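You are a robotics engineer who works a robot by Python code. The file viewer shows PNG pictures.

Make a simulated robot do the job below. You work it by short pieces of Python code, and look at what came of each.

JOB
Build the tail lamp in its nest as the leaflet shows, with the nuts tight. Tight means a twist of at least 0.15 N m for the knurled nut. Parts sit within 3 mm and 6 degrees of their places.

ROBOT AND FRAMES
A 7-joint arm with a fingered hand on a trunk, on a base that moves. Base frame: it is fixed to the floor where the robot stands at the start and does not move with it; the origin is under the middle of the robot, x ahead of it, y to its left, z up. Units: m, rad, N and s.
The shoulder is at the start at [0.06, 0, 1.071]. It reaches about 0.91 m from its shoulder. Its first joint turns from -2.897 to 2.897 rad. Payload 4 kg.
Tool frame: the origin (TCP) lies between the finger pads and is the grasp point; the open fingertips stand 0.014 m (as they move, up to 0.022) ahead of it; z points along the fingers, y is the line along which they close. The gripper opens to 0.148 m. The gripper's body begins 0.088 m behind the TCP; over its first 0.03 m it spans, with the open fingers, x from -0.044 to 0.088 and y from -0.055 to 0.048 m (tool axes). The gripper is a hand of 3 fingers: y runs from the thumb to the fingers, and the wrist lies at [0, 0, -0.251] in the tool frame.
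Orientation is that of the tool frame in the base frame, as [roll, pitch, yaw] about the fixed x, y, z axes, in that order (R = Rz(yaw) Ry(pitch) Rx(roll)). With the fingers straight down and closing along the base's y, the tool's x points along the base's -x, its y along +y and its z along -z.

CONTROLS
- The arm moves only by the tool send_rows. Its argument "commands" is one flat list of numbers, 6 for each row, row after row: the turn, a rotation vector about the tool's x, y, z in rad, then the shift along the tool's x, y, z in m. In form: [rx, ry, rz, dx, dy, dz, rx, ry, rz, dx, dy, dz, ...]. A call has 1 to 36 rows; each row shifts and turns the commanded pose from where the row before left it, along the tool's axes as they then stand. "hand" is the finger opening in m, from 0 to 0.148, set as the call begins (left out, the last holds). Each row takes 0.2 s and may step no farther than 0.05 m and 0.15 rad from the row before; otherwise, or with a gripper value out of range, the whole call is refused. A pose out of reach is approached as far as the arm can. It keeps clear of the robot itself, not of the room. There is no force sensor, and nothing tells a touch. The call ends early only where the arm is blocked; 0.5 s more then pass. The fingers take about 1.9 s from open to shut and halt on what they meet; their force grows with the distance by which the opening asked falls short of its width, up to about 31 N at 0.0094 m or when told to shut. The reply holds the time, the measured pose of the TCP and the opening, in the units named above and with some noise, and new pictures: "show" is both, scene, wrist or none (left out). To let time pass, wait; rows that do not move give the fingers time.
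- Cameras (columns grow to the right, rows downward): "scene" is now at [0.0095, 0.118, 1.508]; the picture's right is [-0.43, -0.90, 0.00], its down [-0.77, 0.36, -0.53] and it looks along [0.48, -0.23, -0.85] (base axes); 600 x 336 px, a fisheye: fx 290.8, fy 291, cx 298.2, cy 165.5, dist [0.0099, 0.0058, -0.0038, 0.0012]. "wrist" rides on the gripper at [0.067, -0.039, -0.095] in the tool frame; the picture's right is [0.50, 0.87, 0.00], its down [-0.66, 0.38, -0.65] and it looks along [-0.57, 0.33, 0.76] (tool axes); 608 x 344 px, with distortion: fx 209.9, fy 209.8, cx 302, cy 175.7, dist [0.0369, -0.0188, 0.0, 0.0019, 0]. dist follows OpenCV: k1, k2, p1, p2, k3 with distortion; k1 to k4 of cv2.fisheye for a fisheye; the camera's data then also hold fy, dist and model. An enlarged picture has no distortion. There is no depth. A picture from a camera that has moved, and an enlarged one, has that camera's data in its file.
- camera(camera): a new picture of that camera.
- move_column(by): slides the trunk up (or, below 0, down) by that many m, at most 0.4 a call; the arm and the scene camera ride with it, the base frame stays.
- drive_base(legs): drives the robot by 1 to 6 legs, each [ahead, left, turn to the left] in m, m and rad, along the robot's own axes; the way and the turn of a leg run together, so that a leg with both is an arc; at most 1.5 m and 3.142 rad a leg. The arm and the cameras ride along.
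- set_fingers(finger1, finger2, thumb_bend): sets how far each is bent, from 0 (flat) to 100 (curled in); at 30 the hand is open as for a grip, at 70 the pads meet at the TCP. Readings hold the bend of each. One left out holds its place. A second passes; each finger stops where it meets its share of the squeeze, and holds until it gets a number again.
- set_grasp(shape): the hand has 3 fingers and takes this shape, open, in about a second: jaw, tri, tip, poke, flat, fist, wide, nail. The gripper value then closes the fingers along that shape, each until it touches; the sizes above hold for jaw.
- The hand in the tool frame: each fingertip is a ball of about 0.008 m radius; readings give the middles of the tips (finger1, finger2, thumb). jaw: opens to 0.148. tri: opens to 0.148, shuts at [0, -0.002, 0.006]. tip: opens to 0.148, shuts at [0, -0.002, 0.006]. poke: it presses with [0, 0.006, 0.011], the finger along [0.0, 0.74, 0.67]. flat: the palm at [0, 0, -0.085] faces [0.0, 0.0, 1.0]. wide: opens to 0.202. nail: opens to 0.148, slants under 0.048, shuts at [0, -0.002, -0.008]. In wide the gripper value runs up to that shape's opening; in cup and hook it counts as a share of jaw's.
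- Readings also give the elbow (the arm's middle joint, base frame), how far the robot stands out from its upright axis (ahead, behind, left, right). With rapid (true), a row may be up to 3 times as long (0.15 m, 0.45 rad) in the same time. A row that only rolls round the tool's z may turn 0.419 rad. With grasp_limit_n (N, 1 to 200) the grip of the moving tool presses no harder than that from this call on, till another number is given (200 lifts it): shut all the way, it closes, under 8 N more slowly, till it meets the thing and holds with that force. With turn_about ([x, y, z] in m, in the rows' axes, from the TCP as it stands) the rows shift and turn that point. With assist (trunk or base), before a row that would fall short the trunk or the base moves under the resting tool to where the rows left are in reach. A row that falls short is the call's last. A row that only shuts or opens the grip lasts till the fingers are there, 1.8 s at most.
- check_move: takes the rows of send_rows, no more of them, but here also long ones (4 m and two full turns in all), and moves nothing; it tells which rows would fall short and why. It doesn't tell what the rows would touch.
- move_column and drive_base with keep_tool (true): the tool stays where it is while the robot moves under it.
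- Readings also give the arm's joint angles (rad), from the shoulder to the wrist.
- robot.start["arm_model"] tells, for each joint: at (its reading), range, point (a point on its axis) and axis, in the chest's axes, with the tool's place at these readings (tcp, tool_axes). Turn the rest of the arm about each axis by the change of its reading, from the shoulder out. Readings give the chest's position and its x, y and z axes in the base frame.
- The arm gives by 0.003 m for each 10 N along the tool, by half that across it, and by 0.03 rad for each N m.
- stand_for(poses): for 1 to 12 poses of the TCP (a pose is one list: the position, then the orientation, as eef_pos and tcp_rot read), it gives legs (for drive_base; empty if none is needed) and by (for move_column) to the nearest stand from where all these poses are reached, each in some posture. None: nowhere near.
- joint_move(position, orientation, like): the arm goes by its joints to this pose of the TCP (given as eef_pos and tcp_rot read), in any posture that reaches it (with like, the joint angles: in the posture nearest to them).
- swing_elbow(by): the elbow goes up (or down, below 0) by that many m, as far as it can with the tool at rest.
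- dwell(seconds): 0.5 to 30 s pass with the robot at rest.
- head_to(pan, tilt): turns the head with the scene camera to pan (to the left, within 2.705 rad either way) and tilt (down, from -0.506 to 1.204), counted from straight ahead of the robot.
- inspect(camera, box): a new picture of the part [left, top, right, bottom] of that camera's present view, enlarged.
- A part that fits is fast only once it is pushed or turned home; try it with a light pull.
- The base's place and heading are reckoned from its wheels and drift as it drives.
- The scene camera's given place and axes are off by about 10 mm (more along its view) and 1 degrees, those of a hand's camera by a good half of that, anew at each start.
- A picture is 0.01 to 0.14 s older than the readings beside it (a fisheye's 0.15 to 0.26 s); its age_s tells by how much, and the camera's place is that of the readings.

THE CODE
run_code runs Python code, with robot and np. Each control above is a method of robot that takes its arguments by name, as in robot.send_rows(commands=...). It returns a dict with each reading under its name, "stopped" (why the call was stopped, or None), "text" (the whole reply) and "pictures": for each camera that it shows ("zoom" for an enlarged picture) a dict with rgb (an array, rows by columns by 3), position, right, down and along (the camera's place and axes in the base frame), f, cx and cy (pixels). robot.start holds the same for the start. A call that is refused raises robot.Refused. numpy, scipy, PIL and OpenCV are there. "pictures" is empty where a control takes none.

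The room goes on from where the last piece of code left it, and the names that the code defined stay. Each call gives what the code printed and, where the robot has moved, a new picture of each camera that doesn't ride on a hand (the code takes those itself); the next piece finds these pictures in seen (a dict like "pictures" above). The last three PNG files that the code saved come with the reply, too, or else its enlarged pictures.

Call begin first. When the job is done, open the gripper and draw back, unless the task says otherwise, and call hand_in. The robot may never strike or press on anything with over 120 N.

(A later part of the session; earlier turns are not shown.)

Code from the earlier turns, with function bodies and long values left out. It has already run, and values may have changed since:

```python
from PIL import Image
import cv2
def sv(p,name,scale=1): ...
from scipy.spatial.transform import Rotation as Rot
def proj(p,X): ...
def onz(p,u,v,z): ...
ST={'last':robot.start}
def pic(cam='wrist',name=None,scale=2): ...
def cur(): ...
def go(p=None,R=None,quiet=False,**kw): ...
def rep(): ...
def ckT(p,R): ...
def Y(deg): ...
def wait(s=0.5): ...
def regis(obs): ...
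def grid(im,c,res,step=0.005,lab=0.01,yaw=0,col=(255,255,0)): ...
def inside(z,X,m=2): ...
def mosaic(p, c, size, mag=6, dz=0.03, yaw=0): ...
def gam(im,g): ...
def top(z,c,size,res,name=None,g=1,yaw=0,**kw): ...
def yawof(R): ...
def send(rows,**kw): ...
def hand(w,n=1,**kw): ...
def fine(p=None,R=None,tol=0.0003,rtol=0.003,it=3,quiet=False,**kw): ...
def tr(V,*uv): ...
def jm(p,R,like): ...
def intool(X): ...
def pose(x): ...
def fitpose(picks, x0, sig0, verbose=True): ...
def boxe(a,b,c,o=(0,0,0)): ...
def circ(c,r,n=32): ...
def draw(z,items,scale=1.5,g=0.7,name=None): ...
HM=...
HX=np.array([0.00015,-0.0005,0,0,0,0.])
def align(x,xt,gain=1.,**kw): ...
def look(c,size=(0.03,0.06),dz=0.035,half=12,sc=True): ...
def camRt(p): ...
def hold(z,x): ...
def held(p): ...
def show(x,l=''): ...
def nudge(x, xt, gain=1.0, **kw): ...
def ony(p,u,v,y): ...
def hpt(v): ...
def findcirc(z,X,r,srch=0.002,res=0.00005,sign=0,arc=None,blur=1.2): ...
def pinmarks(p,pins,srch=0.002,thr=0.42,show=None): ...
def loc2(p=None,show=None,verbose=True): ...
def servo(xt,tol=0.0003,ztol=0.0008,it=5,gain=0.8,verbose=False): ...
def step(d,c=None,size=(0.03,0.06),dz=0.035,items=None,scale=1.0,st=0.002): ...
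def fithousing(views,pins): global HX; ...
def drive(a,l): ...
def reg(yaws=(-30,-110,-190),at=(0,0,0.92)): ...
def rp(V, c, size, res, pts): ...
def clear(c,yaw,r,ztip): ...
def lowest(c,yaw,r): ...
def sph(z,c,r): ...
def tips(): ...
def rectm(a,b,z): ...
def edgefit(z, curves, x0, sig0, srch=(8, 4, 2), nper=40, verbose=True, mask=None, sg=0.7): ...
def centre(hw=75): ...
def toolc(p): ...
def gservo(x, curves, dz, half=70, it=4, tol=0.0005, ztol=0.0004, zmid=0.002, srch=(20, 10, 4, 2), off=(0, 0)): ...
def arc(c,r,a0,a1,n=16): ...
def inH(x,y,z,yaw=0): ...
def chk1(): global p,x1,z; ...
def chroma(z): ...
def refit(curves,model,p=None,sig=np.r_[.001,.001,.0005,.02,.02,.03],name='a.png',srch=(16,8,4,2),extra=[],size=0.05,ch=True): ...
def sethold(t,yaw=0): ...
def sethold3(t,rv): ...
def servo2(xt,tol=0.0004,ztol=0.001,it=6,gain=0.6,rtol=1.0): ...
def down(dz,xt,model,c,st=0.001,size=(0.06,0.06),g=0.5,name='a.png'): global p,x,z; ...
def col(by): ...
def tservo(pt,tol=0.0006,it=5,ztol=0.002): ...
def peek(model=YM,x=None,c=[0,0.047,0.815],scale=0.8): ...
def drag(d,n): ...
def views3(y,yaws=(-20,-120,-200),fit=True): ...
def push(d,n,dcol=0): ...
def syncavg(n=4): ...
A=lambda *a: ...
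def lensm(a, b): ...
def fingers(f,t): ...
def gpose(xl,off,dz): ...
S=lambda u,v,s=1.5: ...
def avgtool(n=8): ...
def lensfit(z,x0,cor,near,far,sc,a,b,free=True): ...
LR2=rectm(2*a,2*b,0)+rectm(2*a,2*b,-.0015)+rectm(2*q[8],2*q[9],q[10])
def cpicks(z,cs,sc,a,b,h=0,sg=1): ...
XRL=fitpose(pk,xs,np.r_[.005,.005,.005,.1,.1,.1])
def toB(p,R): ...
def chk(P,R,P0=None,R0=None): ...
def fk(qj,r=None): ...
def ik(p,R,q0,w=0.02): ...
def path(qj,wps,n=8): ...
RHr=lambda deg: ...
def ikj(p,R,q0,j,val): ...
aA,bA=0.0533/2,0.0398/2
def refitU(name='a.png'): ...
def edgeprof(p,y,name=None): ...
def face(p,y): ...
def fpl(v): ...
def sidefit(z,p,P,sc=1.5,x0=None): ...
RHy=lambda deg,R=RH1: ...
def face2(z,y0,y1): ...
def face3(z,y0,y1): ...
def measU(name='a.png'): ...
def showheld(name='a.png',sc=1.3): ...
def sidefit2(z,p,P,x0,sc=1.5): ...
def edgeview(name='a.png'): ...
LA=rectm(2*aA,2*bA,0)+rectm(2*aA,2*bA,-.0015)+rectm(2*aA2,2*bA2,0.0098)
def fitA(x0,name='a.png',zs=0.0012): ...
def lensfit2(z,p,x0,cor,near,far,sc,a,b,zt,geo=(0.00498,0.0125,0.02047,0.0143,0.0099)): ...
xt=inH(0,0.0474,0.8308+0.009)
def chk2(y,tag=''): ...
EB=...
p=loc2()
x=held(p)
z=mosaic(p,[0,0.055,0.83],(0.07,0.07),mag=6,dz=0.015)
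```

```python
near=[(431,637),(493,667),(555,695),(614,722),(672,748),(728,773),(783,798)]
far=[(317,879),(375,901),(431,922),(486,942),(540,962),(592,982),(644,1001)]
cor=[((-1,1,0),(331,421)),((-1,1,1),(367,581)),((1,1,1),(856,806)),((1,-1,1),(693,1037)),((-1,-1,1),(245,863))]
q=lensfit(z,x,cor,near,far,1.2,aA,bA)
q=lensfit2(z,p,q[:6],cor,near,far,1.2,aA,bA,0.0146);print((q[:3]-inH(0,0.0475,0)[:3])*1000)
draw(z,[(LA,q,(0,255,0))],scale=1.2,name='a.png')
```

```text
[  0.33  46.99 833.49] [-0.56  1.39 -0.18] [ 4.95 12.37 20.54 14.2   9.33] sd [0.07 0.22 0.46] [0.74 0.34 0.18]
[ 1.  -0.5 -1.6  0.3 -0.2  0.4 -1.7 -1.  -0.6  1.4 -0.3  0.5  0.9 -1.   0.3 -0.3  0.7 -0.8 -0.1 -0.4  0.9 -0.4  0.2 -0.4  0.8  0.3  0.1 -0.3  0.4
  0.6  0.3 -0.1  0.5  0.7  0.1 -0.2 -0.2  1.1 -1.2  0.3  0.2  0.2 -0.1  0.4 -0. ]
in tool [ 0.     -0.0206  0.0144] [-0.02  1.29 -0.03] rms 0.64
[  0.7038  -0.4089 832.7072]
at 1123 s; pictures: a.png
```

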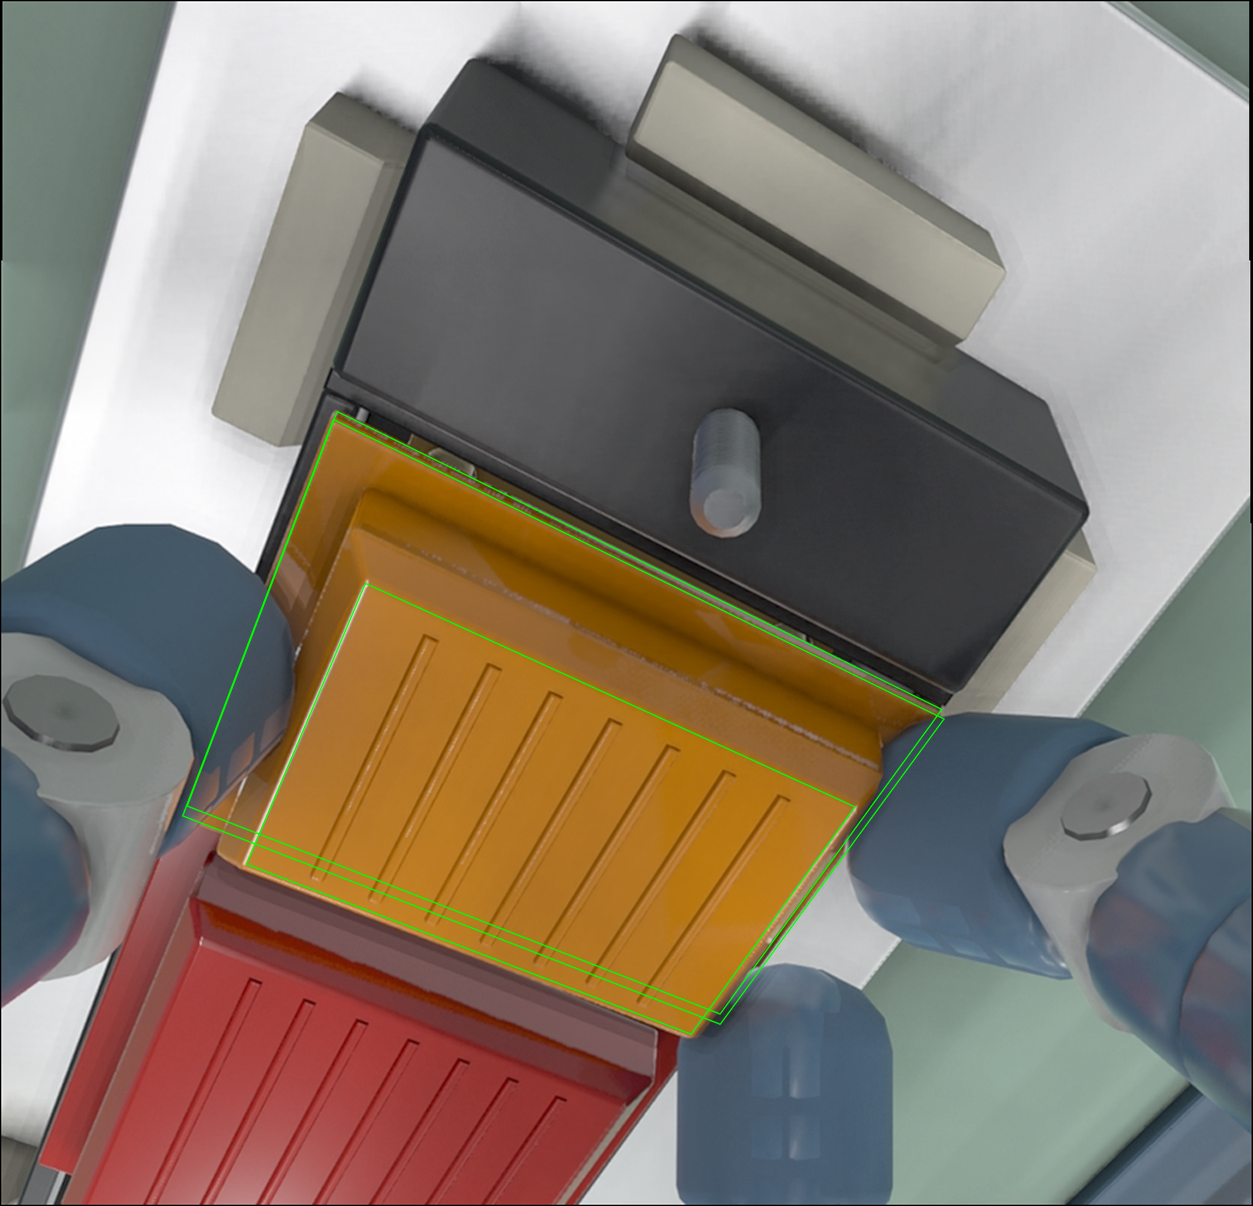

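```python
col(-0.0008)
for kw in(dict(thumb_bend=46),dict(finger1=64.5,finger2=64.5,thumb_bend=45),dict(finger1=61,finger2=61,thumb_bend=42)):
    r=robot.set_fingers(**kw);ST['last']=r;print(r['bend'],r['fingertips'])
wait(0.5);col(0.0195)
xs=inH(0,0.0475,0.8308)
p=loc2();z=mosaic(p,xs[:3],(0.07,0.07),mag=6,dz=0.012);V=[z]
draw(z,[(LA,xs,(0,255,0))],scale=1.2,name='v1.png')
go([0.0,0.0475,0.89],step=0.015,quiet=True)
r=robot.set_grasp(shape='jaw');ST['last']=r;wait(0.5)
for yaw,pos in((-170,[-0.02,0.03,0.88]),(-10,[0.02,0.05,0.88])):
    go(pos,Y(yaw),rstep=0.14);wait(0.6)
    p=loc2();z=mosaic(p,xs[:3],(0.07,0.07),mag=6,dz=0.012);V.append(z)
    draw(z,[(LA,xs,(0,255,0))],scale=1.2,name='v%d.png'%len(V))
```

```text
[65.0, 65.0, 46.0] [[0.0131, 0.0089, 0.0068], [-0.0127, 0.0086, 0.0068], [0.0005, -0.0523, 0.0063]]
[64.0, 64.0, 45.0] [[0.0156, 0.0101, 0.0072], [-0.0148, 0.011, 0.0067], [-0.0008, -0.0544, 0.0055]]
[61.0, 61.0, 43.0] [[0.0216, 0.0127, 0.0058], [-0.0214, 0.0121, 0.0059], [0.0003, -0.0601, 0.0057]]
  marks ['nBL', 'nBR', 'nFR', 'SR', 'Rn', 'Rf'] corr [-2.3  0.7  5.   1.  -0.4  0.9] res [0.24 0.38 0.58 0.06 0.27 0.36]
t 1134.3 T [-0.021   0.0289  0.8787] err [-1.  -1.1 -1.3] rot [ 2.  0. -4.] w 0.1473 bend [30.0, 30.0, 30.0] j7 0.483
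  marks ['nFL', 'nFR', 'Rn', 'Rf'] corr [-2.2  4.5  0.6  0.5 -0.7  0.3] res [0.05 0.31 0.13 0.02]
t 1139.2 T [0.0207 0.0495 0.8782] err [ 0.7 -0.5 -1.8] rot [-2. -1.  3.] w 0.1473 bend [30.0, 30.0, 30.0] j7 -1.703
  marks ['nBL', 'nBR', 'nFL', 'SR', 'Rn', 'Rf'] corr [-3.  -4.4 -2.6  1.6 -0.1  0.1] res [0.53 0.23 0.44 0.05 0.12 0.25]
at 1140 s; pictures: scene, v1.png, v2.png, v3.png
```

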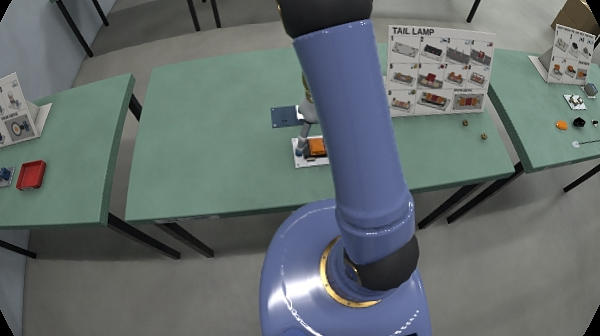

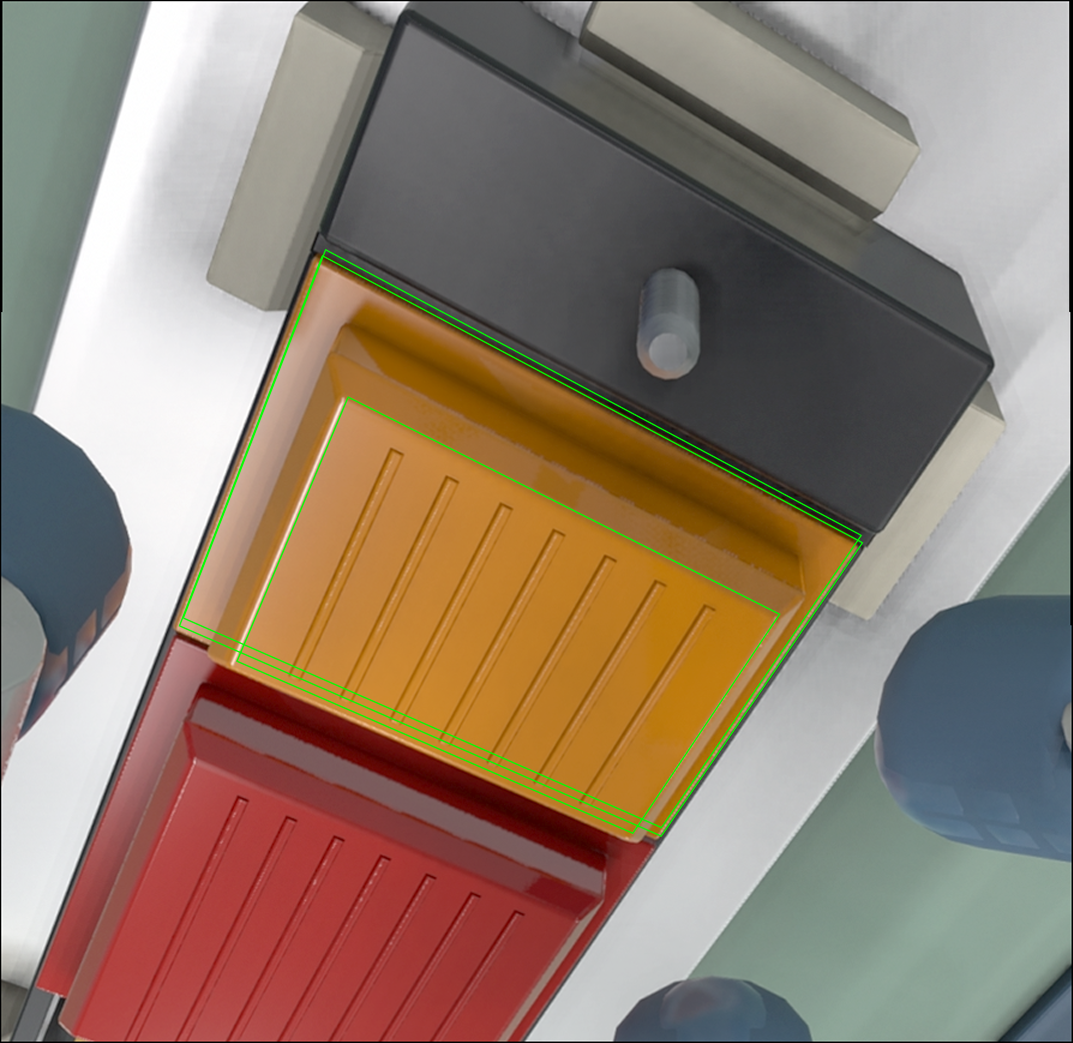

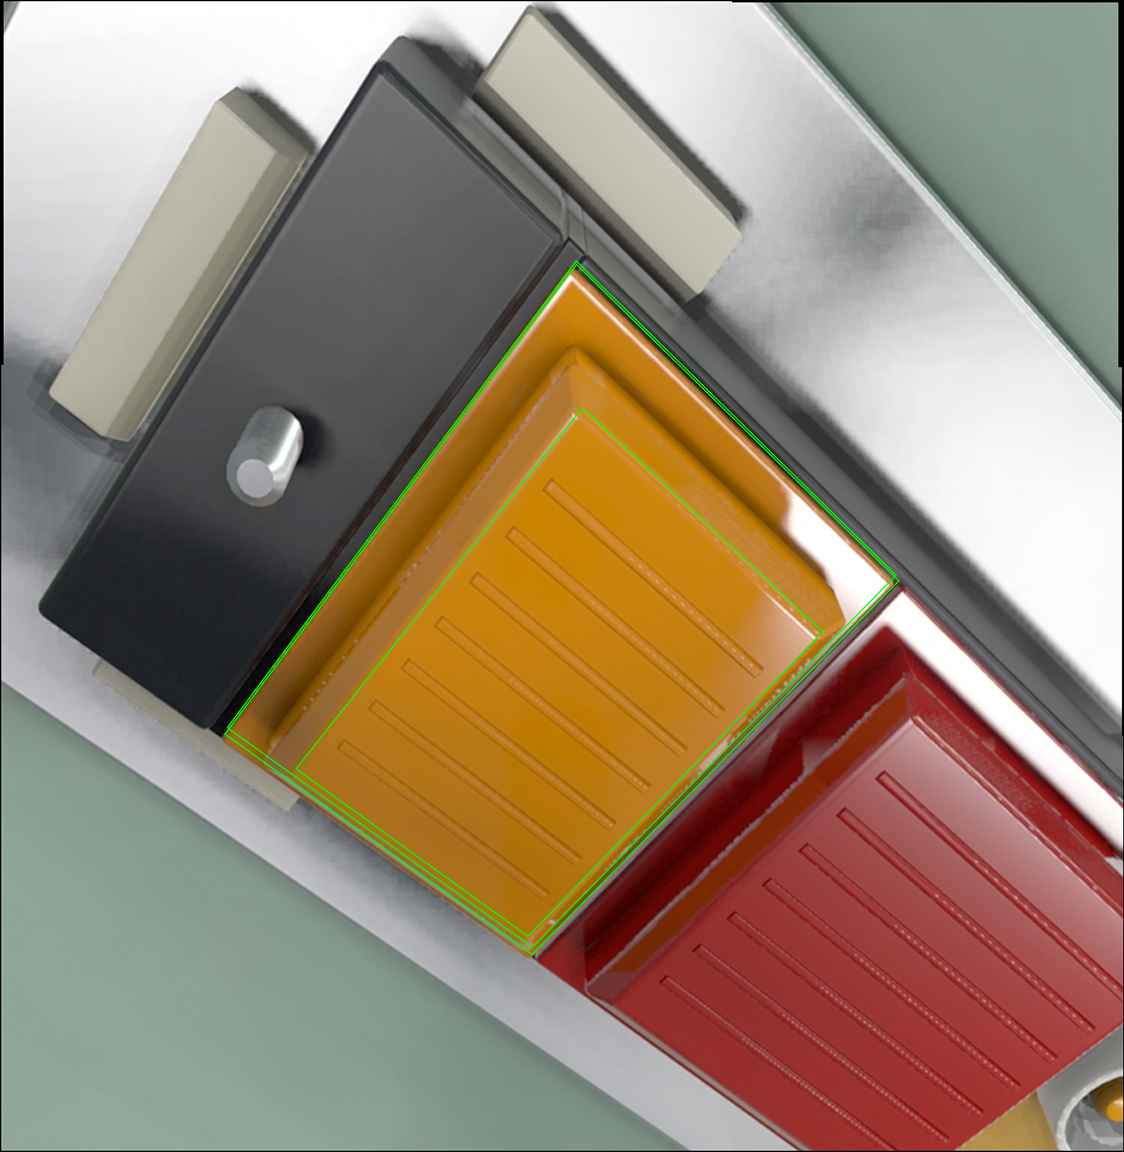

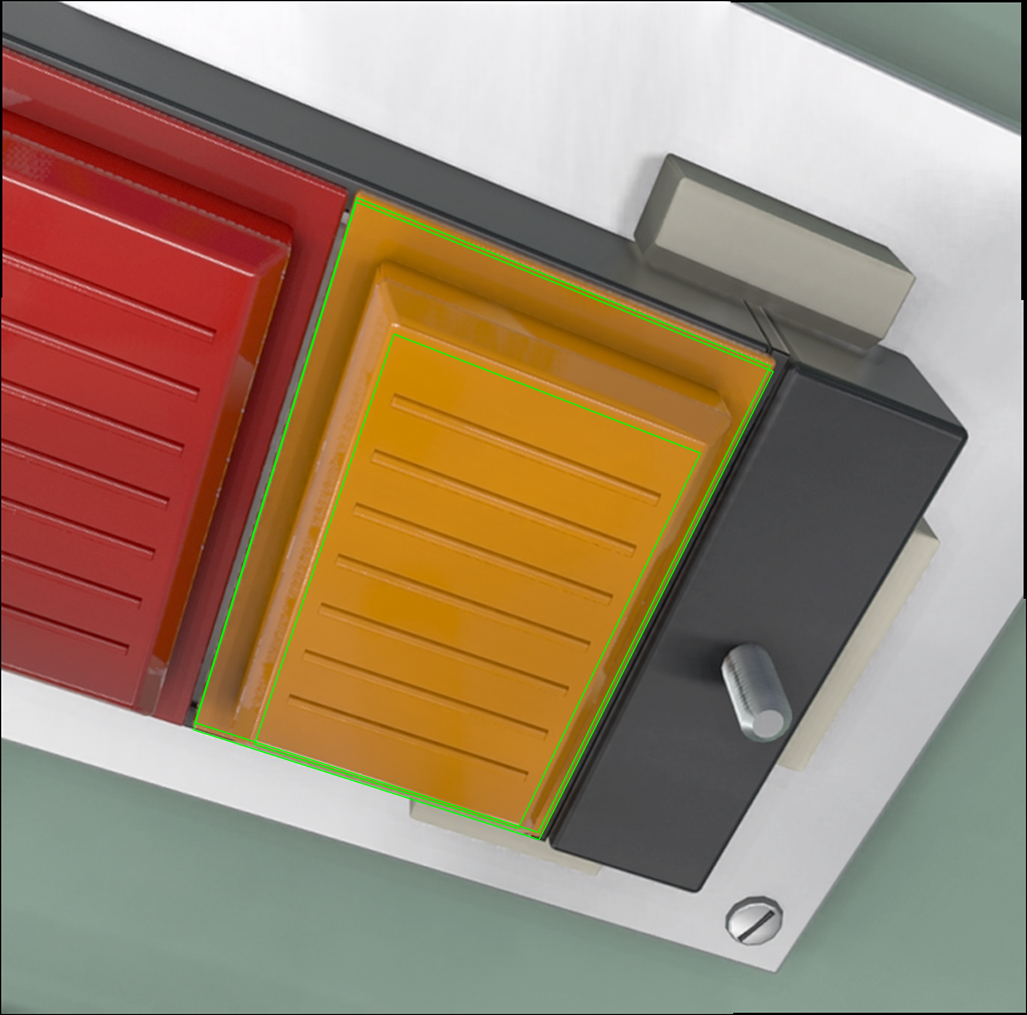

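```python
go([0.05,0.03,0.93],Y(-90),quiet=True)
go([0.20,-0.03,0.92],Y(-170));wait(0.6)
p=pic('wrist','w.png')
z=mosaic(p,[0.305,-0.055,0.805],(0.09,0.09),mag=5,dz=0.012);sv(z,'a.png',1.3)
print(ST['last']['joint angles'],ST['last']['trunk travel left (down, up)'],ST['last']['stands out'])
```

```text
t 1145.1 T [ 0.2003 -0.0302  0.9199] err [ 0.3 -0.2 -0.1] rot [ 0. -3.  2.] w 0.1473 bend [30.0, 30.0, 30.0] j7 0.801
[-0.384, 1.114, -0.972, 1.265, 0.915, 1.21, 0.798] [-0.566, 0.024] [0.719, 0.352, 0.327, 0.284]
at 1146 s; pictures: scene, w.png, a.png
```

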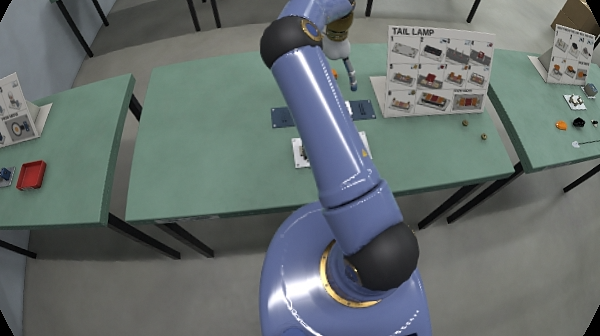

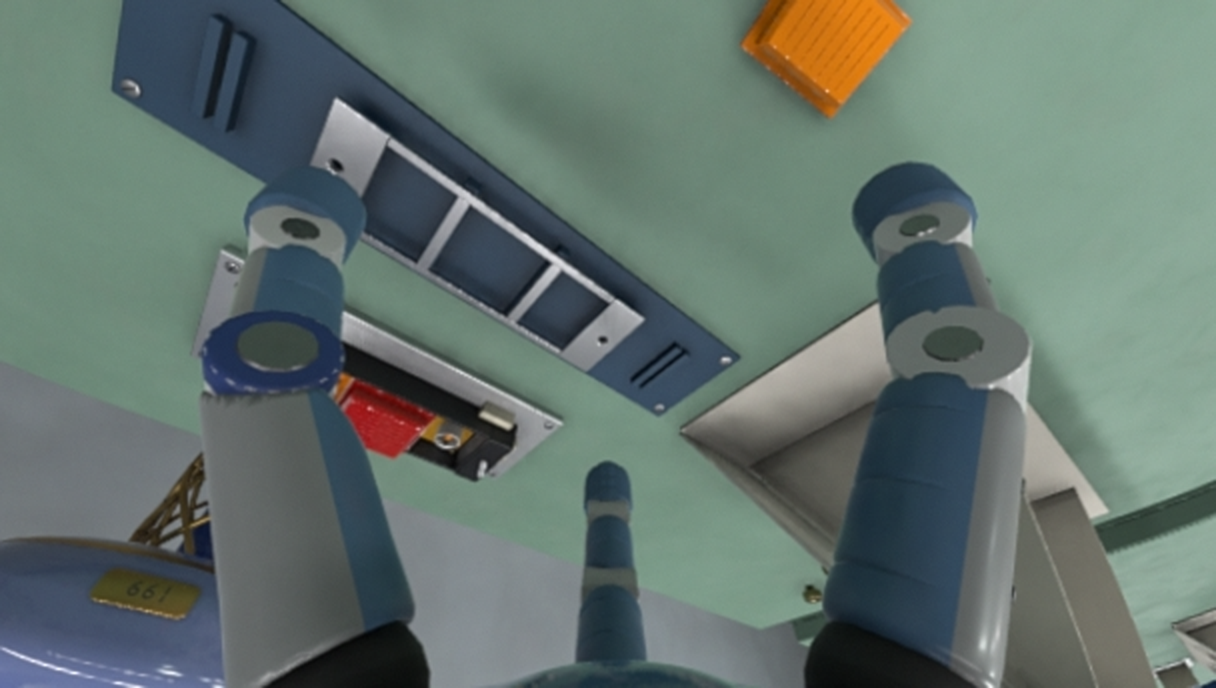

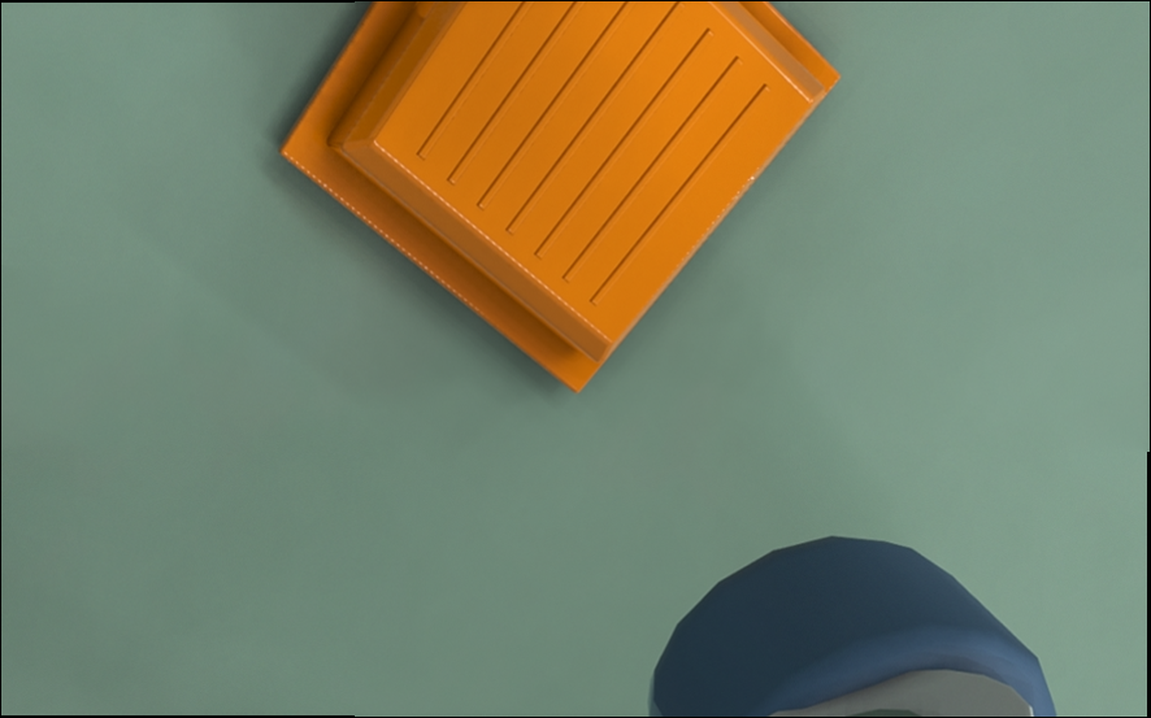

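```python
P=np.array([onz(z,*S(u,v,1.3),0.8048) for u,v in[(281,153),(578,393),(841,77)]]).reshape(3,3)
print(P,np.linalg.norm(np.diff(P,axis=0),axis=1));d=P[1]-P[0];yaw2=np.degrees(np.arctan2(d[1],d[0]));c2=(P[0]+P[2])/2;print(c2,yaw2)
for yw in(yaw2,yaw2+180):
    xa=np.r_[c2,0,0,np.radians(yw)];pp,RR=gpose(xa,0.0254,0.0127);print(yw,pp)
    for fw in(0,0.03,0.05,0.07):
        qq,e=ik(pp-[fw,0,0],RR,np.array(ST['last']['joint angles']));print('  ',fw,qq.round(2),round(e,3))
s=pic('scene');print(fk(ST['last']['joint angles'])[2][1])
```

```text
[[ 0.2858 -0.0305  0.8048]
 [ 0.2952 -0.0829  0.8048]
 [ 0.3341 -0.076   0.8048]] [0.0532 0.0395]
[ 0.31   -0.0532  0.8048] -79.85128806281334
-79.85128806281334 [ 0.3144 -0.0782  0.8175]
   0 [ 0.09  1.6  -0.89  0.22  0.91  1.35  1.15] 0.257
   0.03 [ 0.08  1.6  -0.93  0.24  0.95  1.4   1.14] 0.03
   0.05 [-0.07  1.47 -0.91  0.66  0.96  1.27  0.96] 0.001
   0.07 [-0.15  1.4  -0.9   0.88  0.98  1.2   0.86] 0.0
100.14871193718666 [ 0.3055 -0.0282  0.8175]
   0 [ 0.02  1.59 -0.79  0.22  0.81  1.37 -1.91] 0.145
   0.03 [-0.06  1.43 -0.59  0.58  0.62  1.23 -2.  ] 0.0
   0.05 [-0.06  1.3  -0.42  0.83  0.46  1.08 -2.02] 0.001
   0.07 [-0.04  1.2  -0.31  1.01  0.35  0.98 -2.01] 0.001
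[-0.3721  0.0254  1.133 ]
at 1146 s; pictures: none, as the robot has not moved
```

```python
go([-0.10,0.42,0.95],Y(-90),quiet=True)
Rv=Rot.from_euler('z',-100,degrees=True).as_matrix()
go([-0.15,0.44,0.90],Y(-120),quiet=True);wait(0.6)
p=pic('wrist');im=gam(p['rgb'],0.7);im=cv2.resize(im,None,fx=2,fy=2,interpolation=cv2.INTER_CUBIC)
for xx,c in((-0.157,(255,255,0)),(-0.217,(255,0,0))):
    P=np.array([[xx,y_,0.8] for y_ in np.linspace(-0.3,0.3,25)]);uv=proj(p,P)*2
    cv2.polylines(im,[uv.astype(np.int32)],False,c,1)
    P=np.array([[xx,0.025,z_] for z_ in np.linspace(0.6,0.9,7)]);uv=proj(p,P)*2
    cv2.polylines(im,[uv.astype(np.int32)],False,c,1)
    for u in uv: cv2.circle(im,tuple(int(v) for v in u),2,c,-1)
Image.fromarray(im).save('a.png');print(p['position'])
```

```text
[-0.152   0.5211  0.9956]
at 1151 s; pictures: scene, a.png
```

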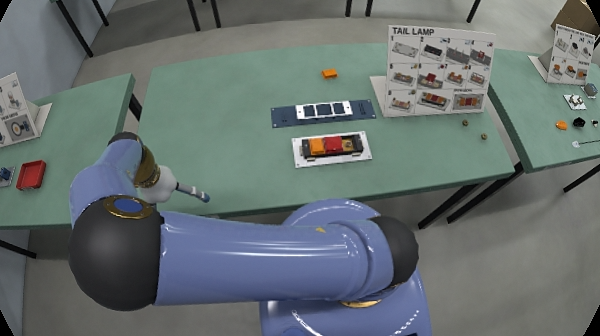

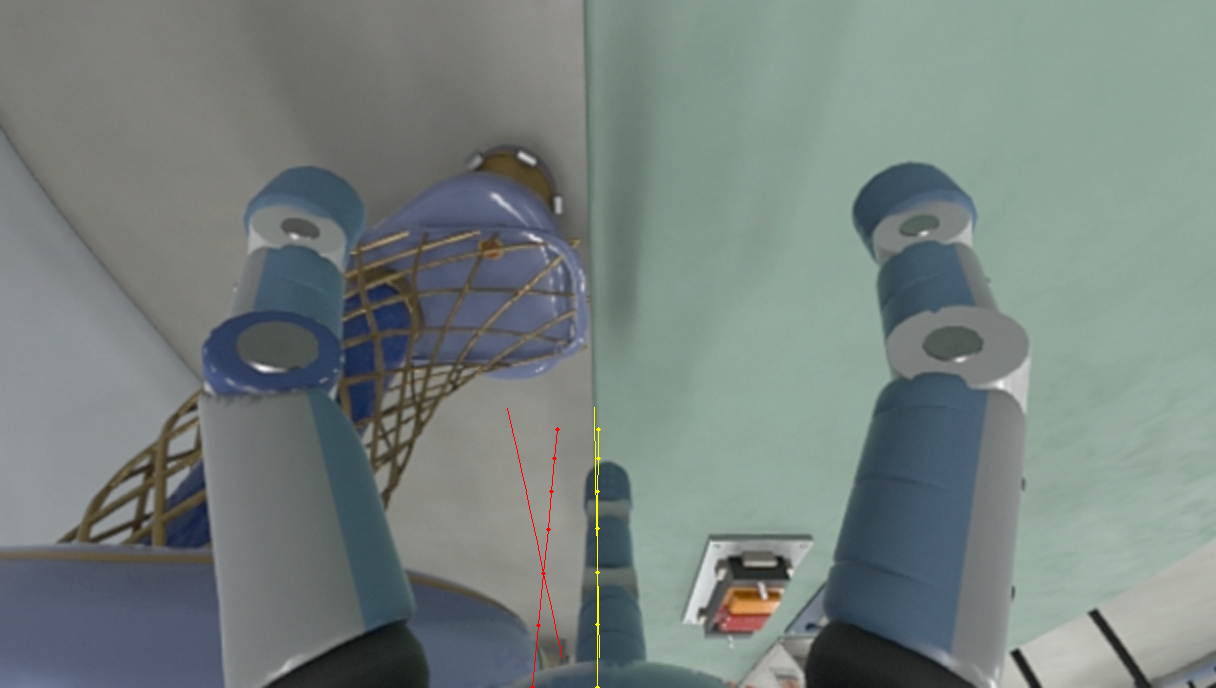

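```python
go([0.05,0.10,0.94],Y(-90),quiet=True)
drive(0.07,-0.04);syncavg();reg()
go([0.15,0.0,0.93],Y(-90),quiet=True)
xa=np.r_[c2,0,0,np.radians(yaw2+180)];pp,RR=gpose(xa,0.0254,0.0127+0.015)
go(pp+[0,0,0.04],RR,step=0.03);print(ST['last']['joint angles'],ST['last']['trunk travel left (down, up)'])
r=robot.set_fingers(finger1=66,finger2=66,thumb_bend=40);ST['last']=r;wait(1.5)
x1,tl,Rc=fitA(xa,'b.png',zs=0.001)
pp,RR=gpose(x1,0.0254,0.0127+0.015);pp[2]=0.8048+0.0277
go(pp,RR,step=0.01);wait(0.7)
for i in range(4):
    x1,tl,Rc=fitA(x1)
    d=Rc@np.r_[tl[0],tl[1]+0.0254,0]
    if np.linalg.norm(d)<0.0008 or i==3: break
    go(cur()[0]+d*0.7,quiet=True,step=0.003);wait(0.6)
```

```text
None [0.1418, -0.0645, -0.195] T base [-0.364  -0.0132  0.    ]
shift [-1.02  0.66  2.21] rms 0.46 10
t 1175.1 T [ 0.3061 -0.028   0.8724] err [ 0.6  0.2 -0.1] rot [-0.  4.  3.] w 0.1473 bend [30.0, 30.0, 30.0] j7 -1.941
[-0.113, 1.091, -0.328, 1.045, 0.333, 1.059, -1.941] [-0.566, 0.024]
edge fit [310.79 -54.86 805.88] [ -0.    -0.   100.07] n 214 med 0.26 in 1.0
in tool [-0.0014 -0.027   0.0673] [ 0.3058 -0.0281  0.8724]
t 1179.2 T [ 0.3082 -0.0311  0.8325] err [ 1.9 -1.2  0. ] rot [-3.  6.  1.] w 0.06 bend [66.0, 66.0, 41.0] j7 -1.941
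edge fit [310.48 -53.34 805.9 ] [ -0.    -0.   100.11] n 214 med 0.38 in 0.92
in tool [ 0.0008 -0.0242  0.0283] [ 0.3083 -0.0308  0.8328]
edge fit [309.92 -54.16 806.17] [ -0.  -0. 100.] n 214 med 0.37 in 0.99
in tool [-0.0001 -0.0245  0.0281] [ 0.3056 -0.0304  0.8346]
edge fit [311.37 -54.38 806.31] [ -0.    -0.   100.06] n 214 med 0.38 in 0.96
in tool [ 0.     -0.0262  0.0285] [ 0.3059 -0.0292  0.8332]
at 1182 s; pictures: scene, b.png, a.png
```

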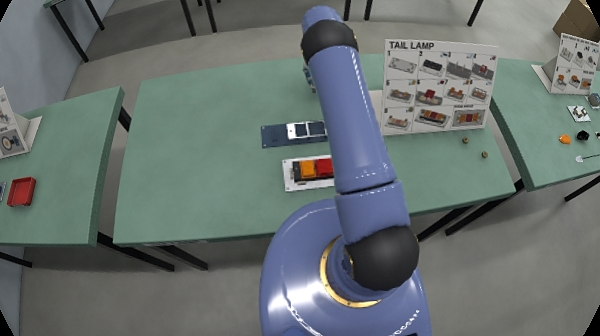

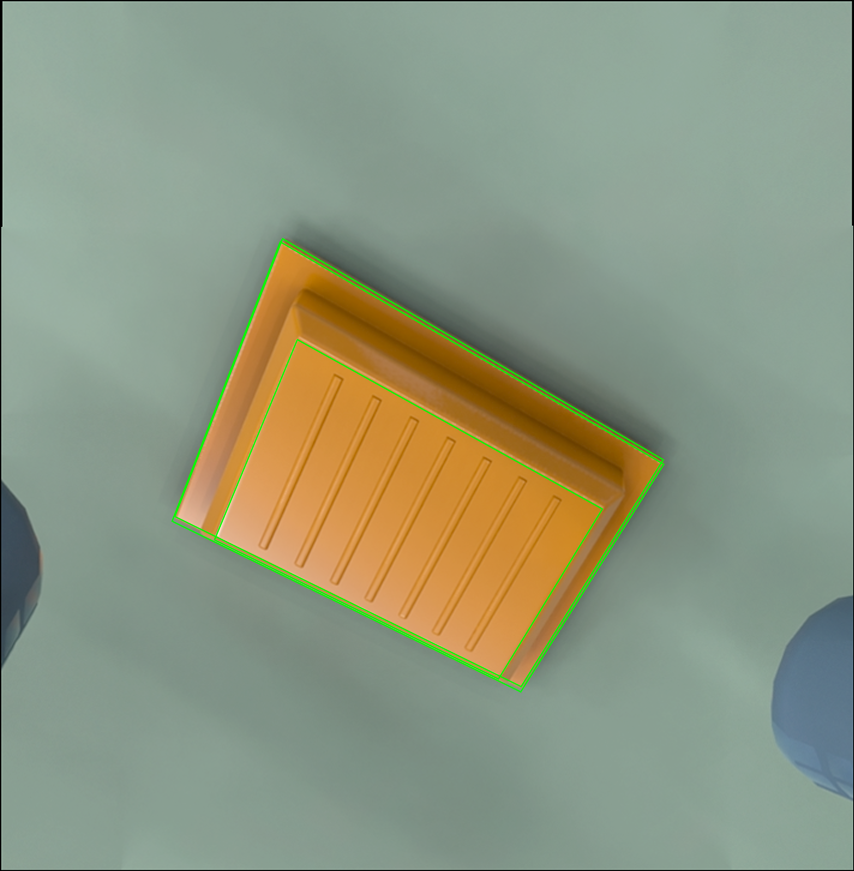

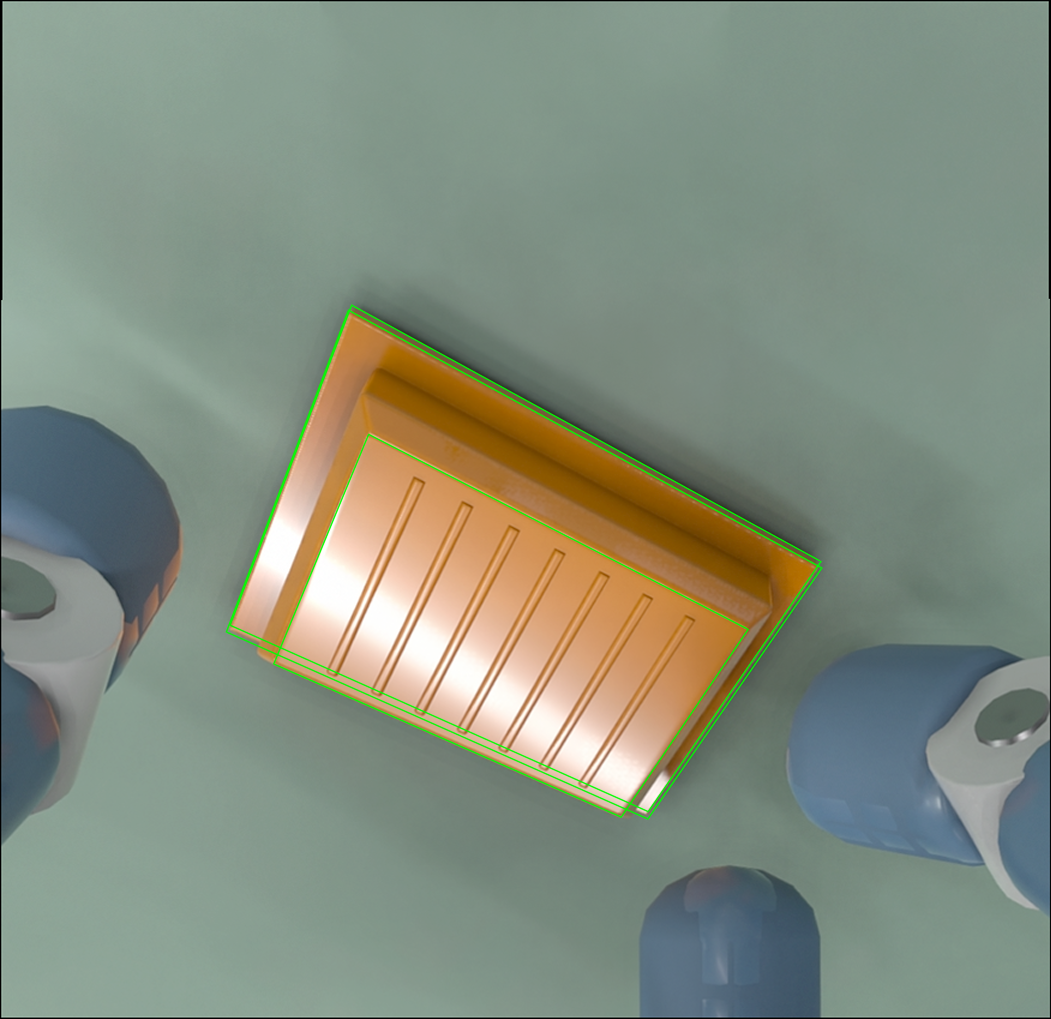

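```python
col(-0.0163);rep();print(ST['last']['fingertips'])
for tb in(42,43.5,45.5,46.8,47.8):
    r=robot.set_fingers(thumb_bend=tb);ST['last']=r;print(tb,r['bend'],r['fingertips'],r['gripper_width'])
wait(0.5)
sethold([-0.0003,-0.0215,0.0138],90)
p=pic();x=held(p);z0=mosaic(p,x[:3],(0.06,0.07),mag=6,dz=0.012)
draw(z0,[(LA,x,(0,255,0))],scale=1.0,name='b.png')
col(0.004);r=wait(8.0);print(r['bend'],r['fingertips'],r['gripper_width'])
p=pic();x=held(p);z=mosaic(p,x[:3],(0.06,0.07),mag=6,dz=0.012)
draw(z,[(LA,x,(0,255,0))],scale=1.2,name='a.png')
```

```text
t 1183.4 T [ 0.3069 -0.0281  0.8187] err [1.3 0.4 2.5] rot [-3.  6.  1.] w 0.06 bend [66.0, 66.0, 41.0] j7 -1.953
[[0.0123, 0.0083, 0.0057], [-0.0135, 0.0072, 0.006], [-0.0001, -0.066, 0.006]]
42 [66.0, 66.0, 43.0] [[0.0123, 0.0083, 0.0057], [-0.0135, 0.0072, 0.006], [-0.0002, -0.0608, 0.0062]] 0.0547
43.5 [66.0, 66.0, 44.0] [[0.0123, 0.0083, 0.0057], [-0.0135, 0.0072, 0.006], [-0.0006, -0.0577, 0.0066]] 0.0526
45.5 [66.0, 66.0, 45.0] [[0.0123, 0.0083, 0.0057], [-0.0135, 0.0072, 0.006], [-0.0002, -0.0548, 0.0067]] 0.0495
46.8 [66.0, 66.0, 46.0] [[0.0144, 0.0075, 0.0061], [-0.0132, 0.0072, 0.0068], [0.0004, -0.0528, 0.0067]] 0.0473
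47.8 [65.0, 65.0, 48.0] [[0.0143, 0.01, 0.006], [-0.0137, 0.0107, 0.0055], [-0.0001, -0.0496, 0.0057]] 0.0466
[65.0, 65.0, 47.0] [[0.0143, 0.01, 0.006], [-0.0137, 0.0107, 0.0055], [-0.0001, -0.0496, 0.0057]] 0.0466
at 1198 s; pictures: scene, b.png, a.png
```

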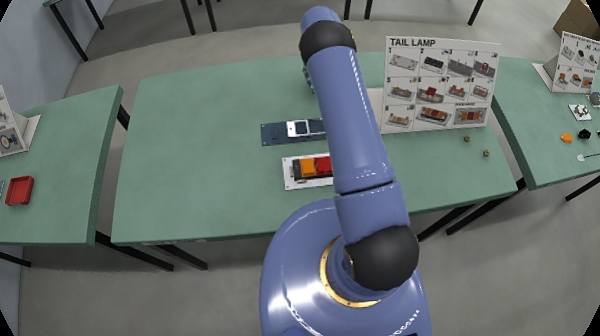

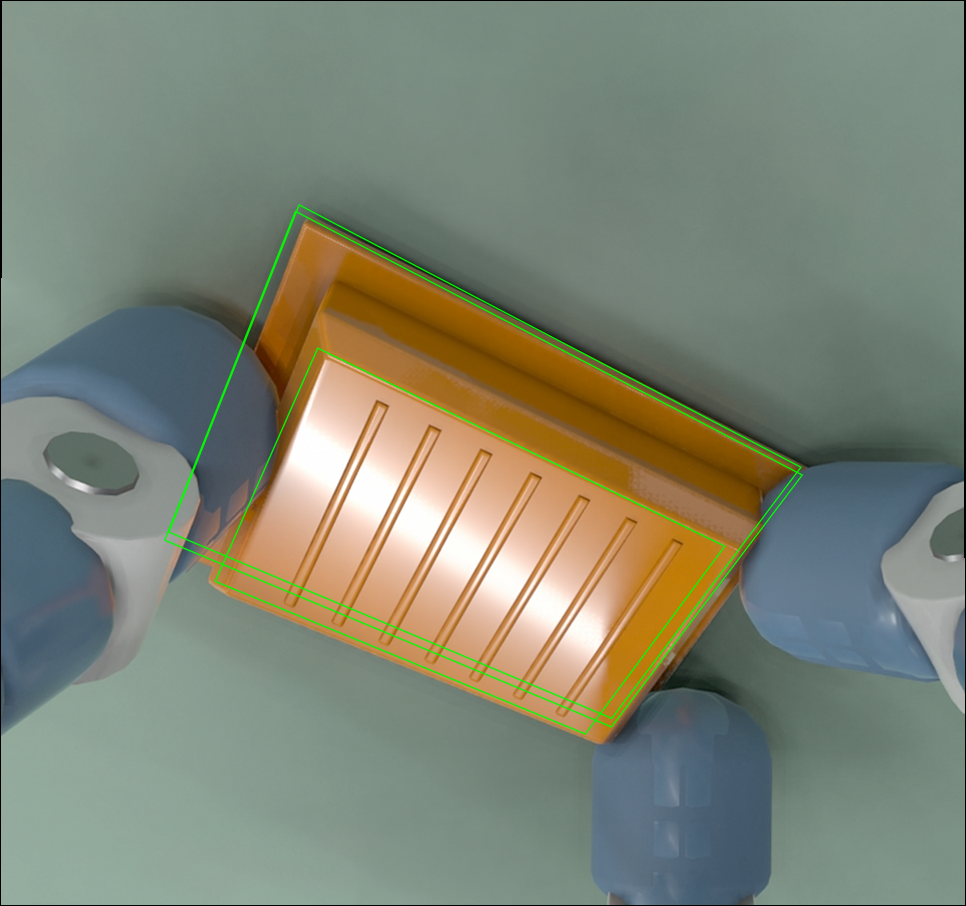

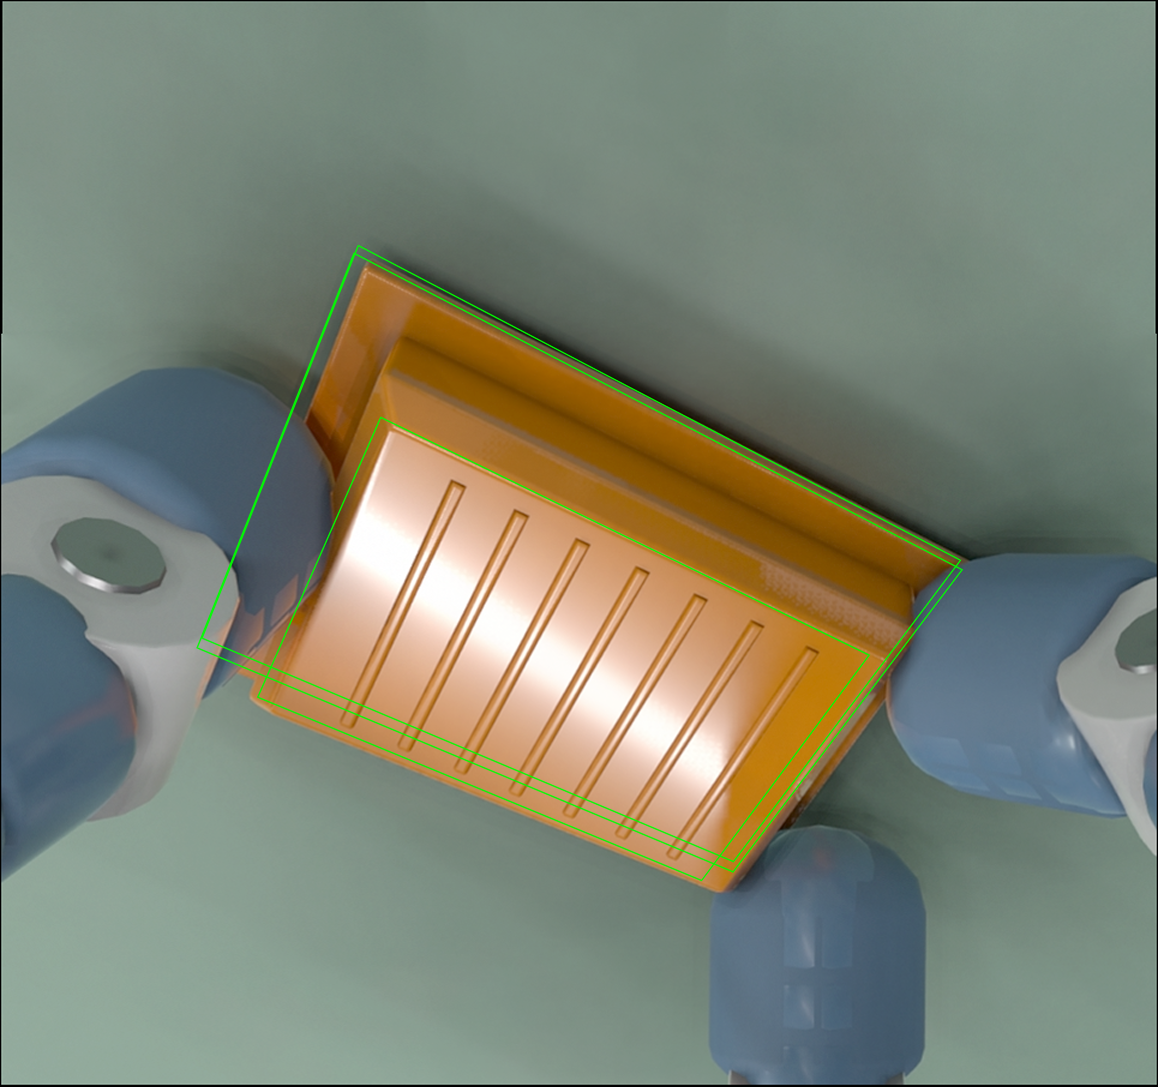

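```python
near=[(457,484),(521,514),(582,543),(641,571),(699,598),(756,624),(811,650)]
far=[(347,725),(404,748),(461,771),(517,793),(570,815),(622,836),(674,857)]
cor=[((-1,1,0),(365,271)),((-1,1,1),(391,427)),((1,1,1),(886,660)),((1,-1,1),(719,891))]
q=lensfit2(z,p,x,cor,near,far,1.2,aA,bA,0.0133);hold(z,q);print(np.degrees(Rot.from_matrix(pose(q)[0]).as_euler('xyz')),np.degrees(Rot.from_matrix(toolc(p)[1]).as_euler('xyz')))
c0=cur()[0]
go([0.27,-0.0475,c0[2]+0.004],Y(-40),step=0.008,rstep=0.08,quiet=True)
go([0.25,-0.0475,c0[2]+0.004],Y(-90.5),step=0.008,rstep=0.08);r=wait(1.0);print(r['fingertips'],r['joint angles'])
p=pic();x=held(p);z=mosaic(p,x[:3],(0.06,0.07),mag=6,dz=0.012)
draw(z,[(LA,x,(0,255,0))],scale=1.2,name='a.png');print(np.degrees(x[3:]))
```

```text
in tool [-0.0004 -0.0199  0.0135] [  0.91  -0.74 101.59] rms 0.51
[  0.0022  -1.021  101.5957] [ 179.8891   -0.3051 -169.8321]
t 1203.5 T [ 0.2501 -0.0463  0.8251] err [0.1 1.2 0.9] rot [-0. -1. -4.] w 0.0464 bend [65.0, 65.0, 47.0] j7 -0.513
[[0.0143, 0.01, 0.006], [-0.0137, 0.0107, 0.0055], [-0.0001, -0.0496, 0.0057]] [-0.311, 1.086, -0.656, 1.389, 0.747, 0.922, -0.515]
[-0.0684 -0.9339  1.103 ]
at 1204 s; pictures: scene, a.png
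```

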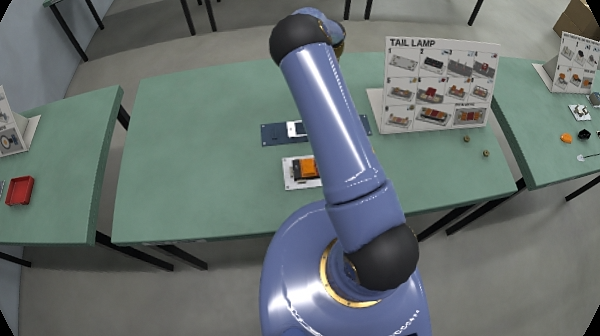

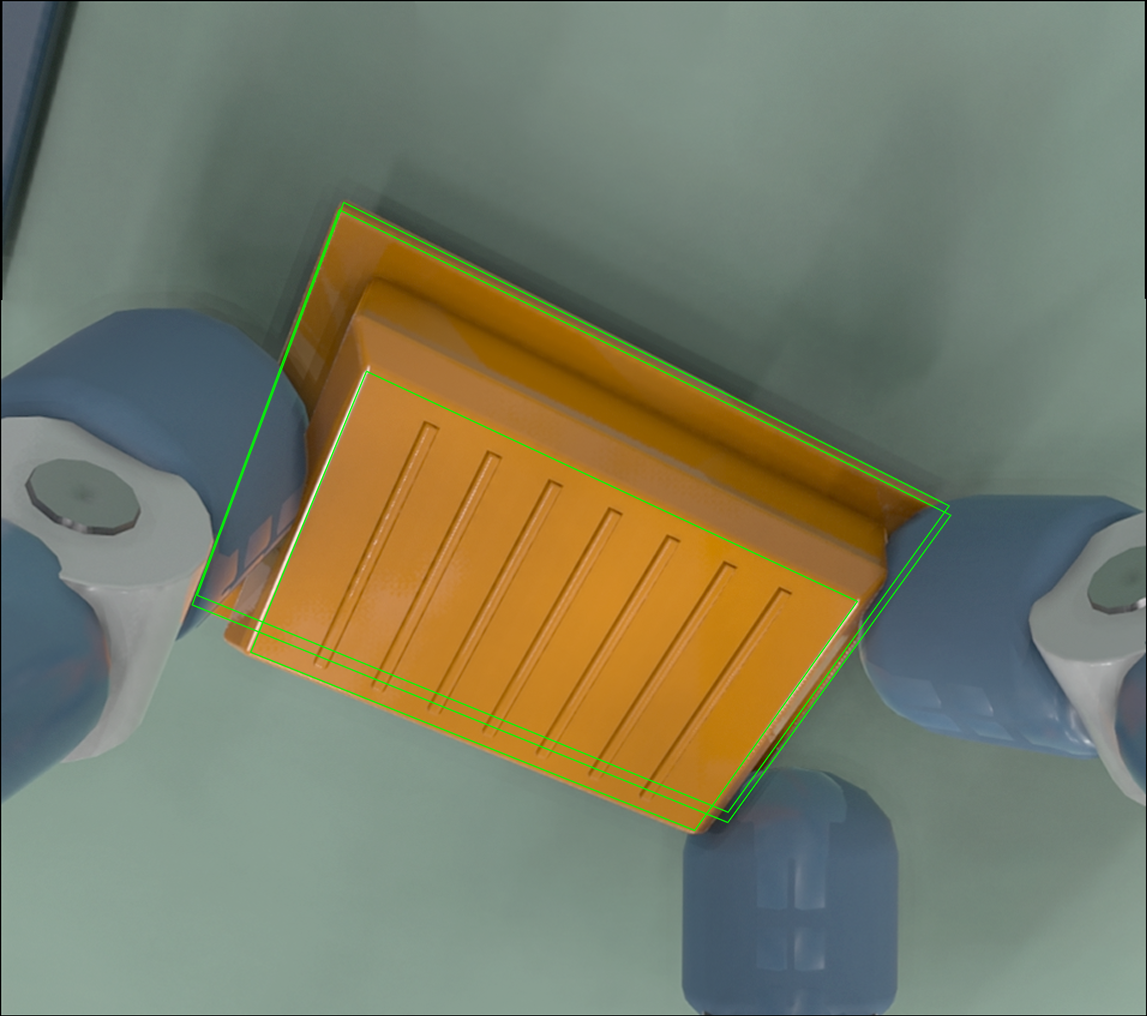

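```python
go([0.235,-0.0475,0.866],Y(-91.7),step=0.01,quiet=True)
go([0.02,-0.048,0.866],step=0.015,quiet=True)
go([0.02,-0.048,0.860],step=0.005);wait(0.6)
LOC={'pins':['SR','SL'],'ks':['nBL','nBR','nFL','nFR','sFR','sBR']}
p=loc2(show='c.png')
x=held(p);print(x[:3],np.degrees(x[3:]))
EB2=EB+[[[u,-v,w] for u,v,w in EB[0]]]
z=mosaic(p,[0,-0.03,0.83],(0.17,0.09),mag=4,dz=0.03)
draw(z,[(HM,HX,(0,255,255)),(EB2,HX,(255,0,255)),(LR2,XRL,(255,255,0)),(LA,x,(0,255,0))],scale=1.2,name='a.png')
```

```text
t 1210.2 T [ 0.0196 -0.0481  0.8609] err [-0.4 -0.1  0.9] rot [3. 7. 3.] w 0.0464 bend [65.0, 65.0, 47.0] j7 -0.815
  marks ['sBR', 'SR'] corr [-1.   0.4  0.5 -0.4 -0.3 -0.8] res [0.03 0.02]
[ 0.0001 -0.0451  0.8481] [-0.0957 -0.5916  0.0027]
at 1211 s; pictures: scene, c.png, a.png
```

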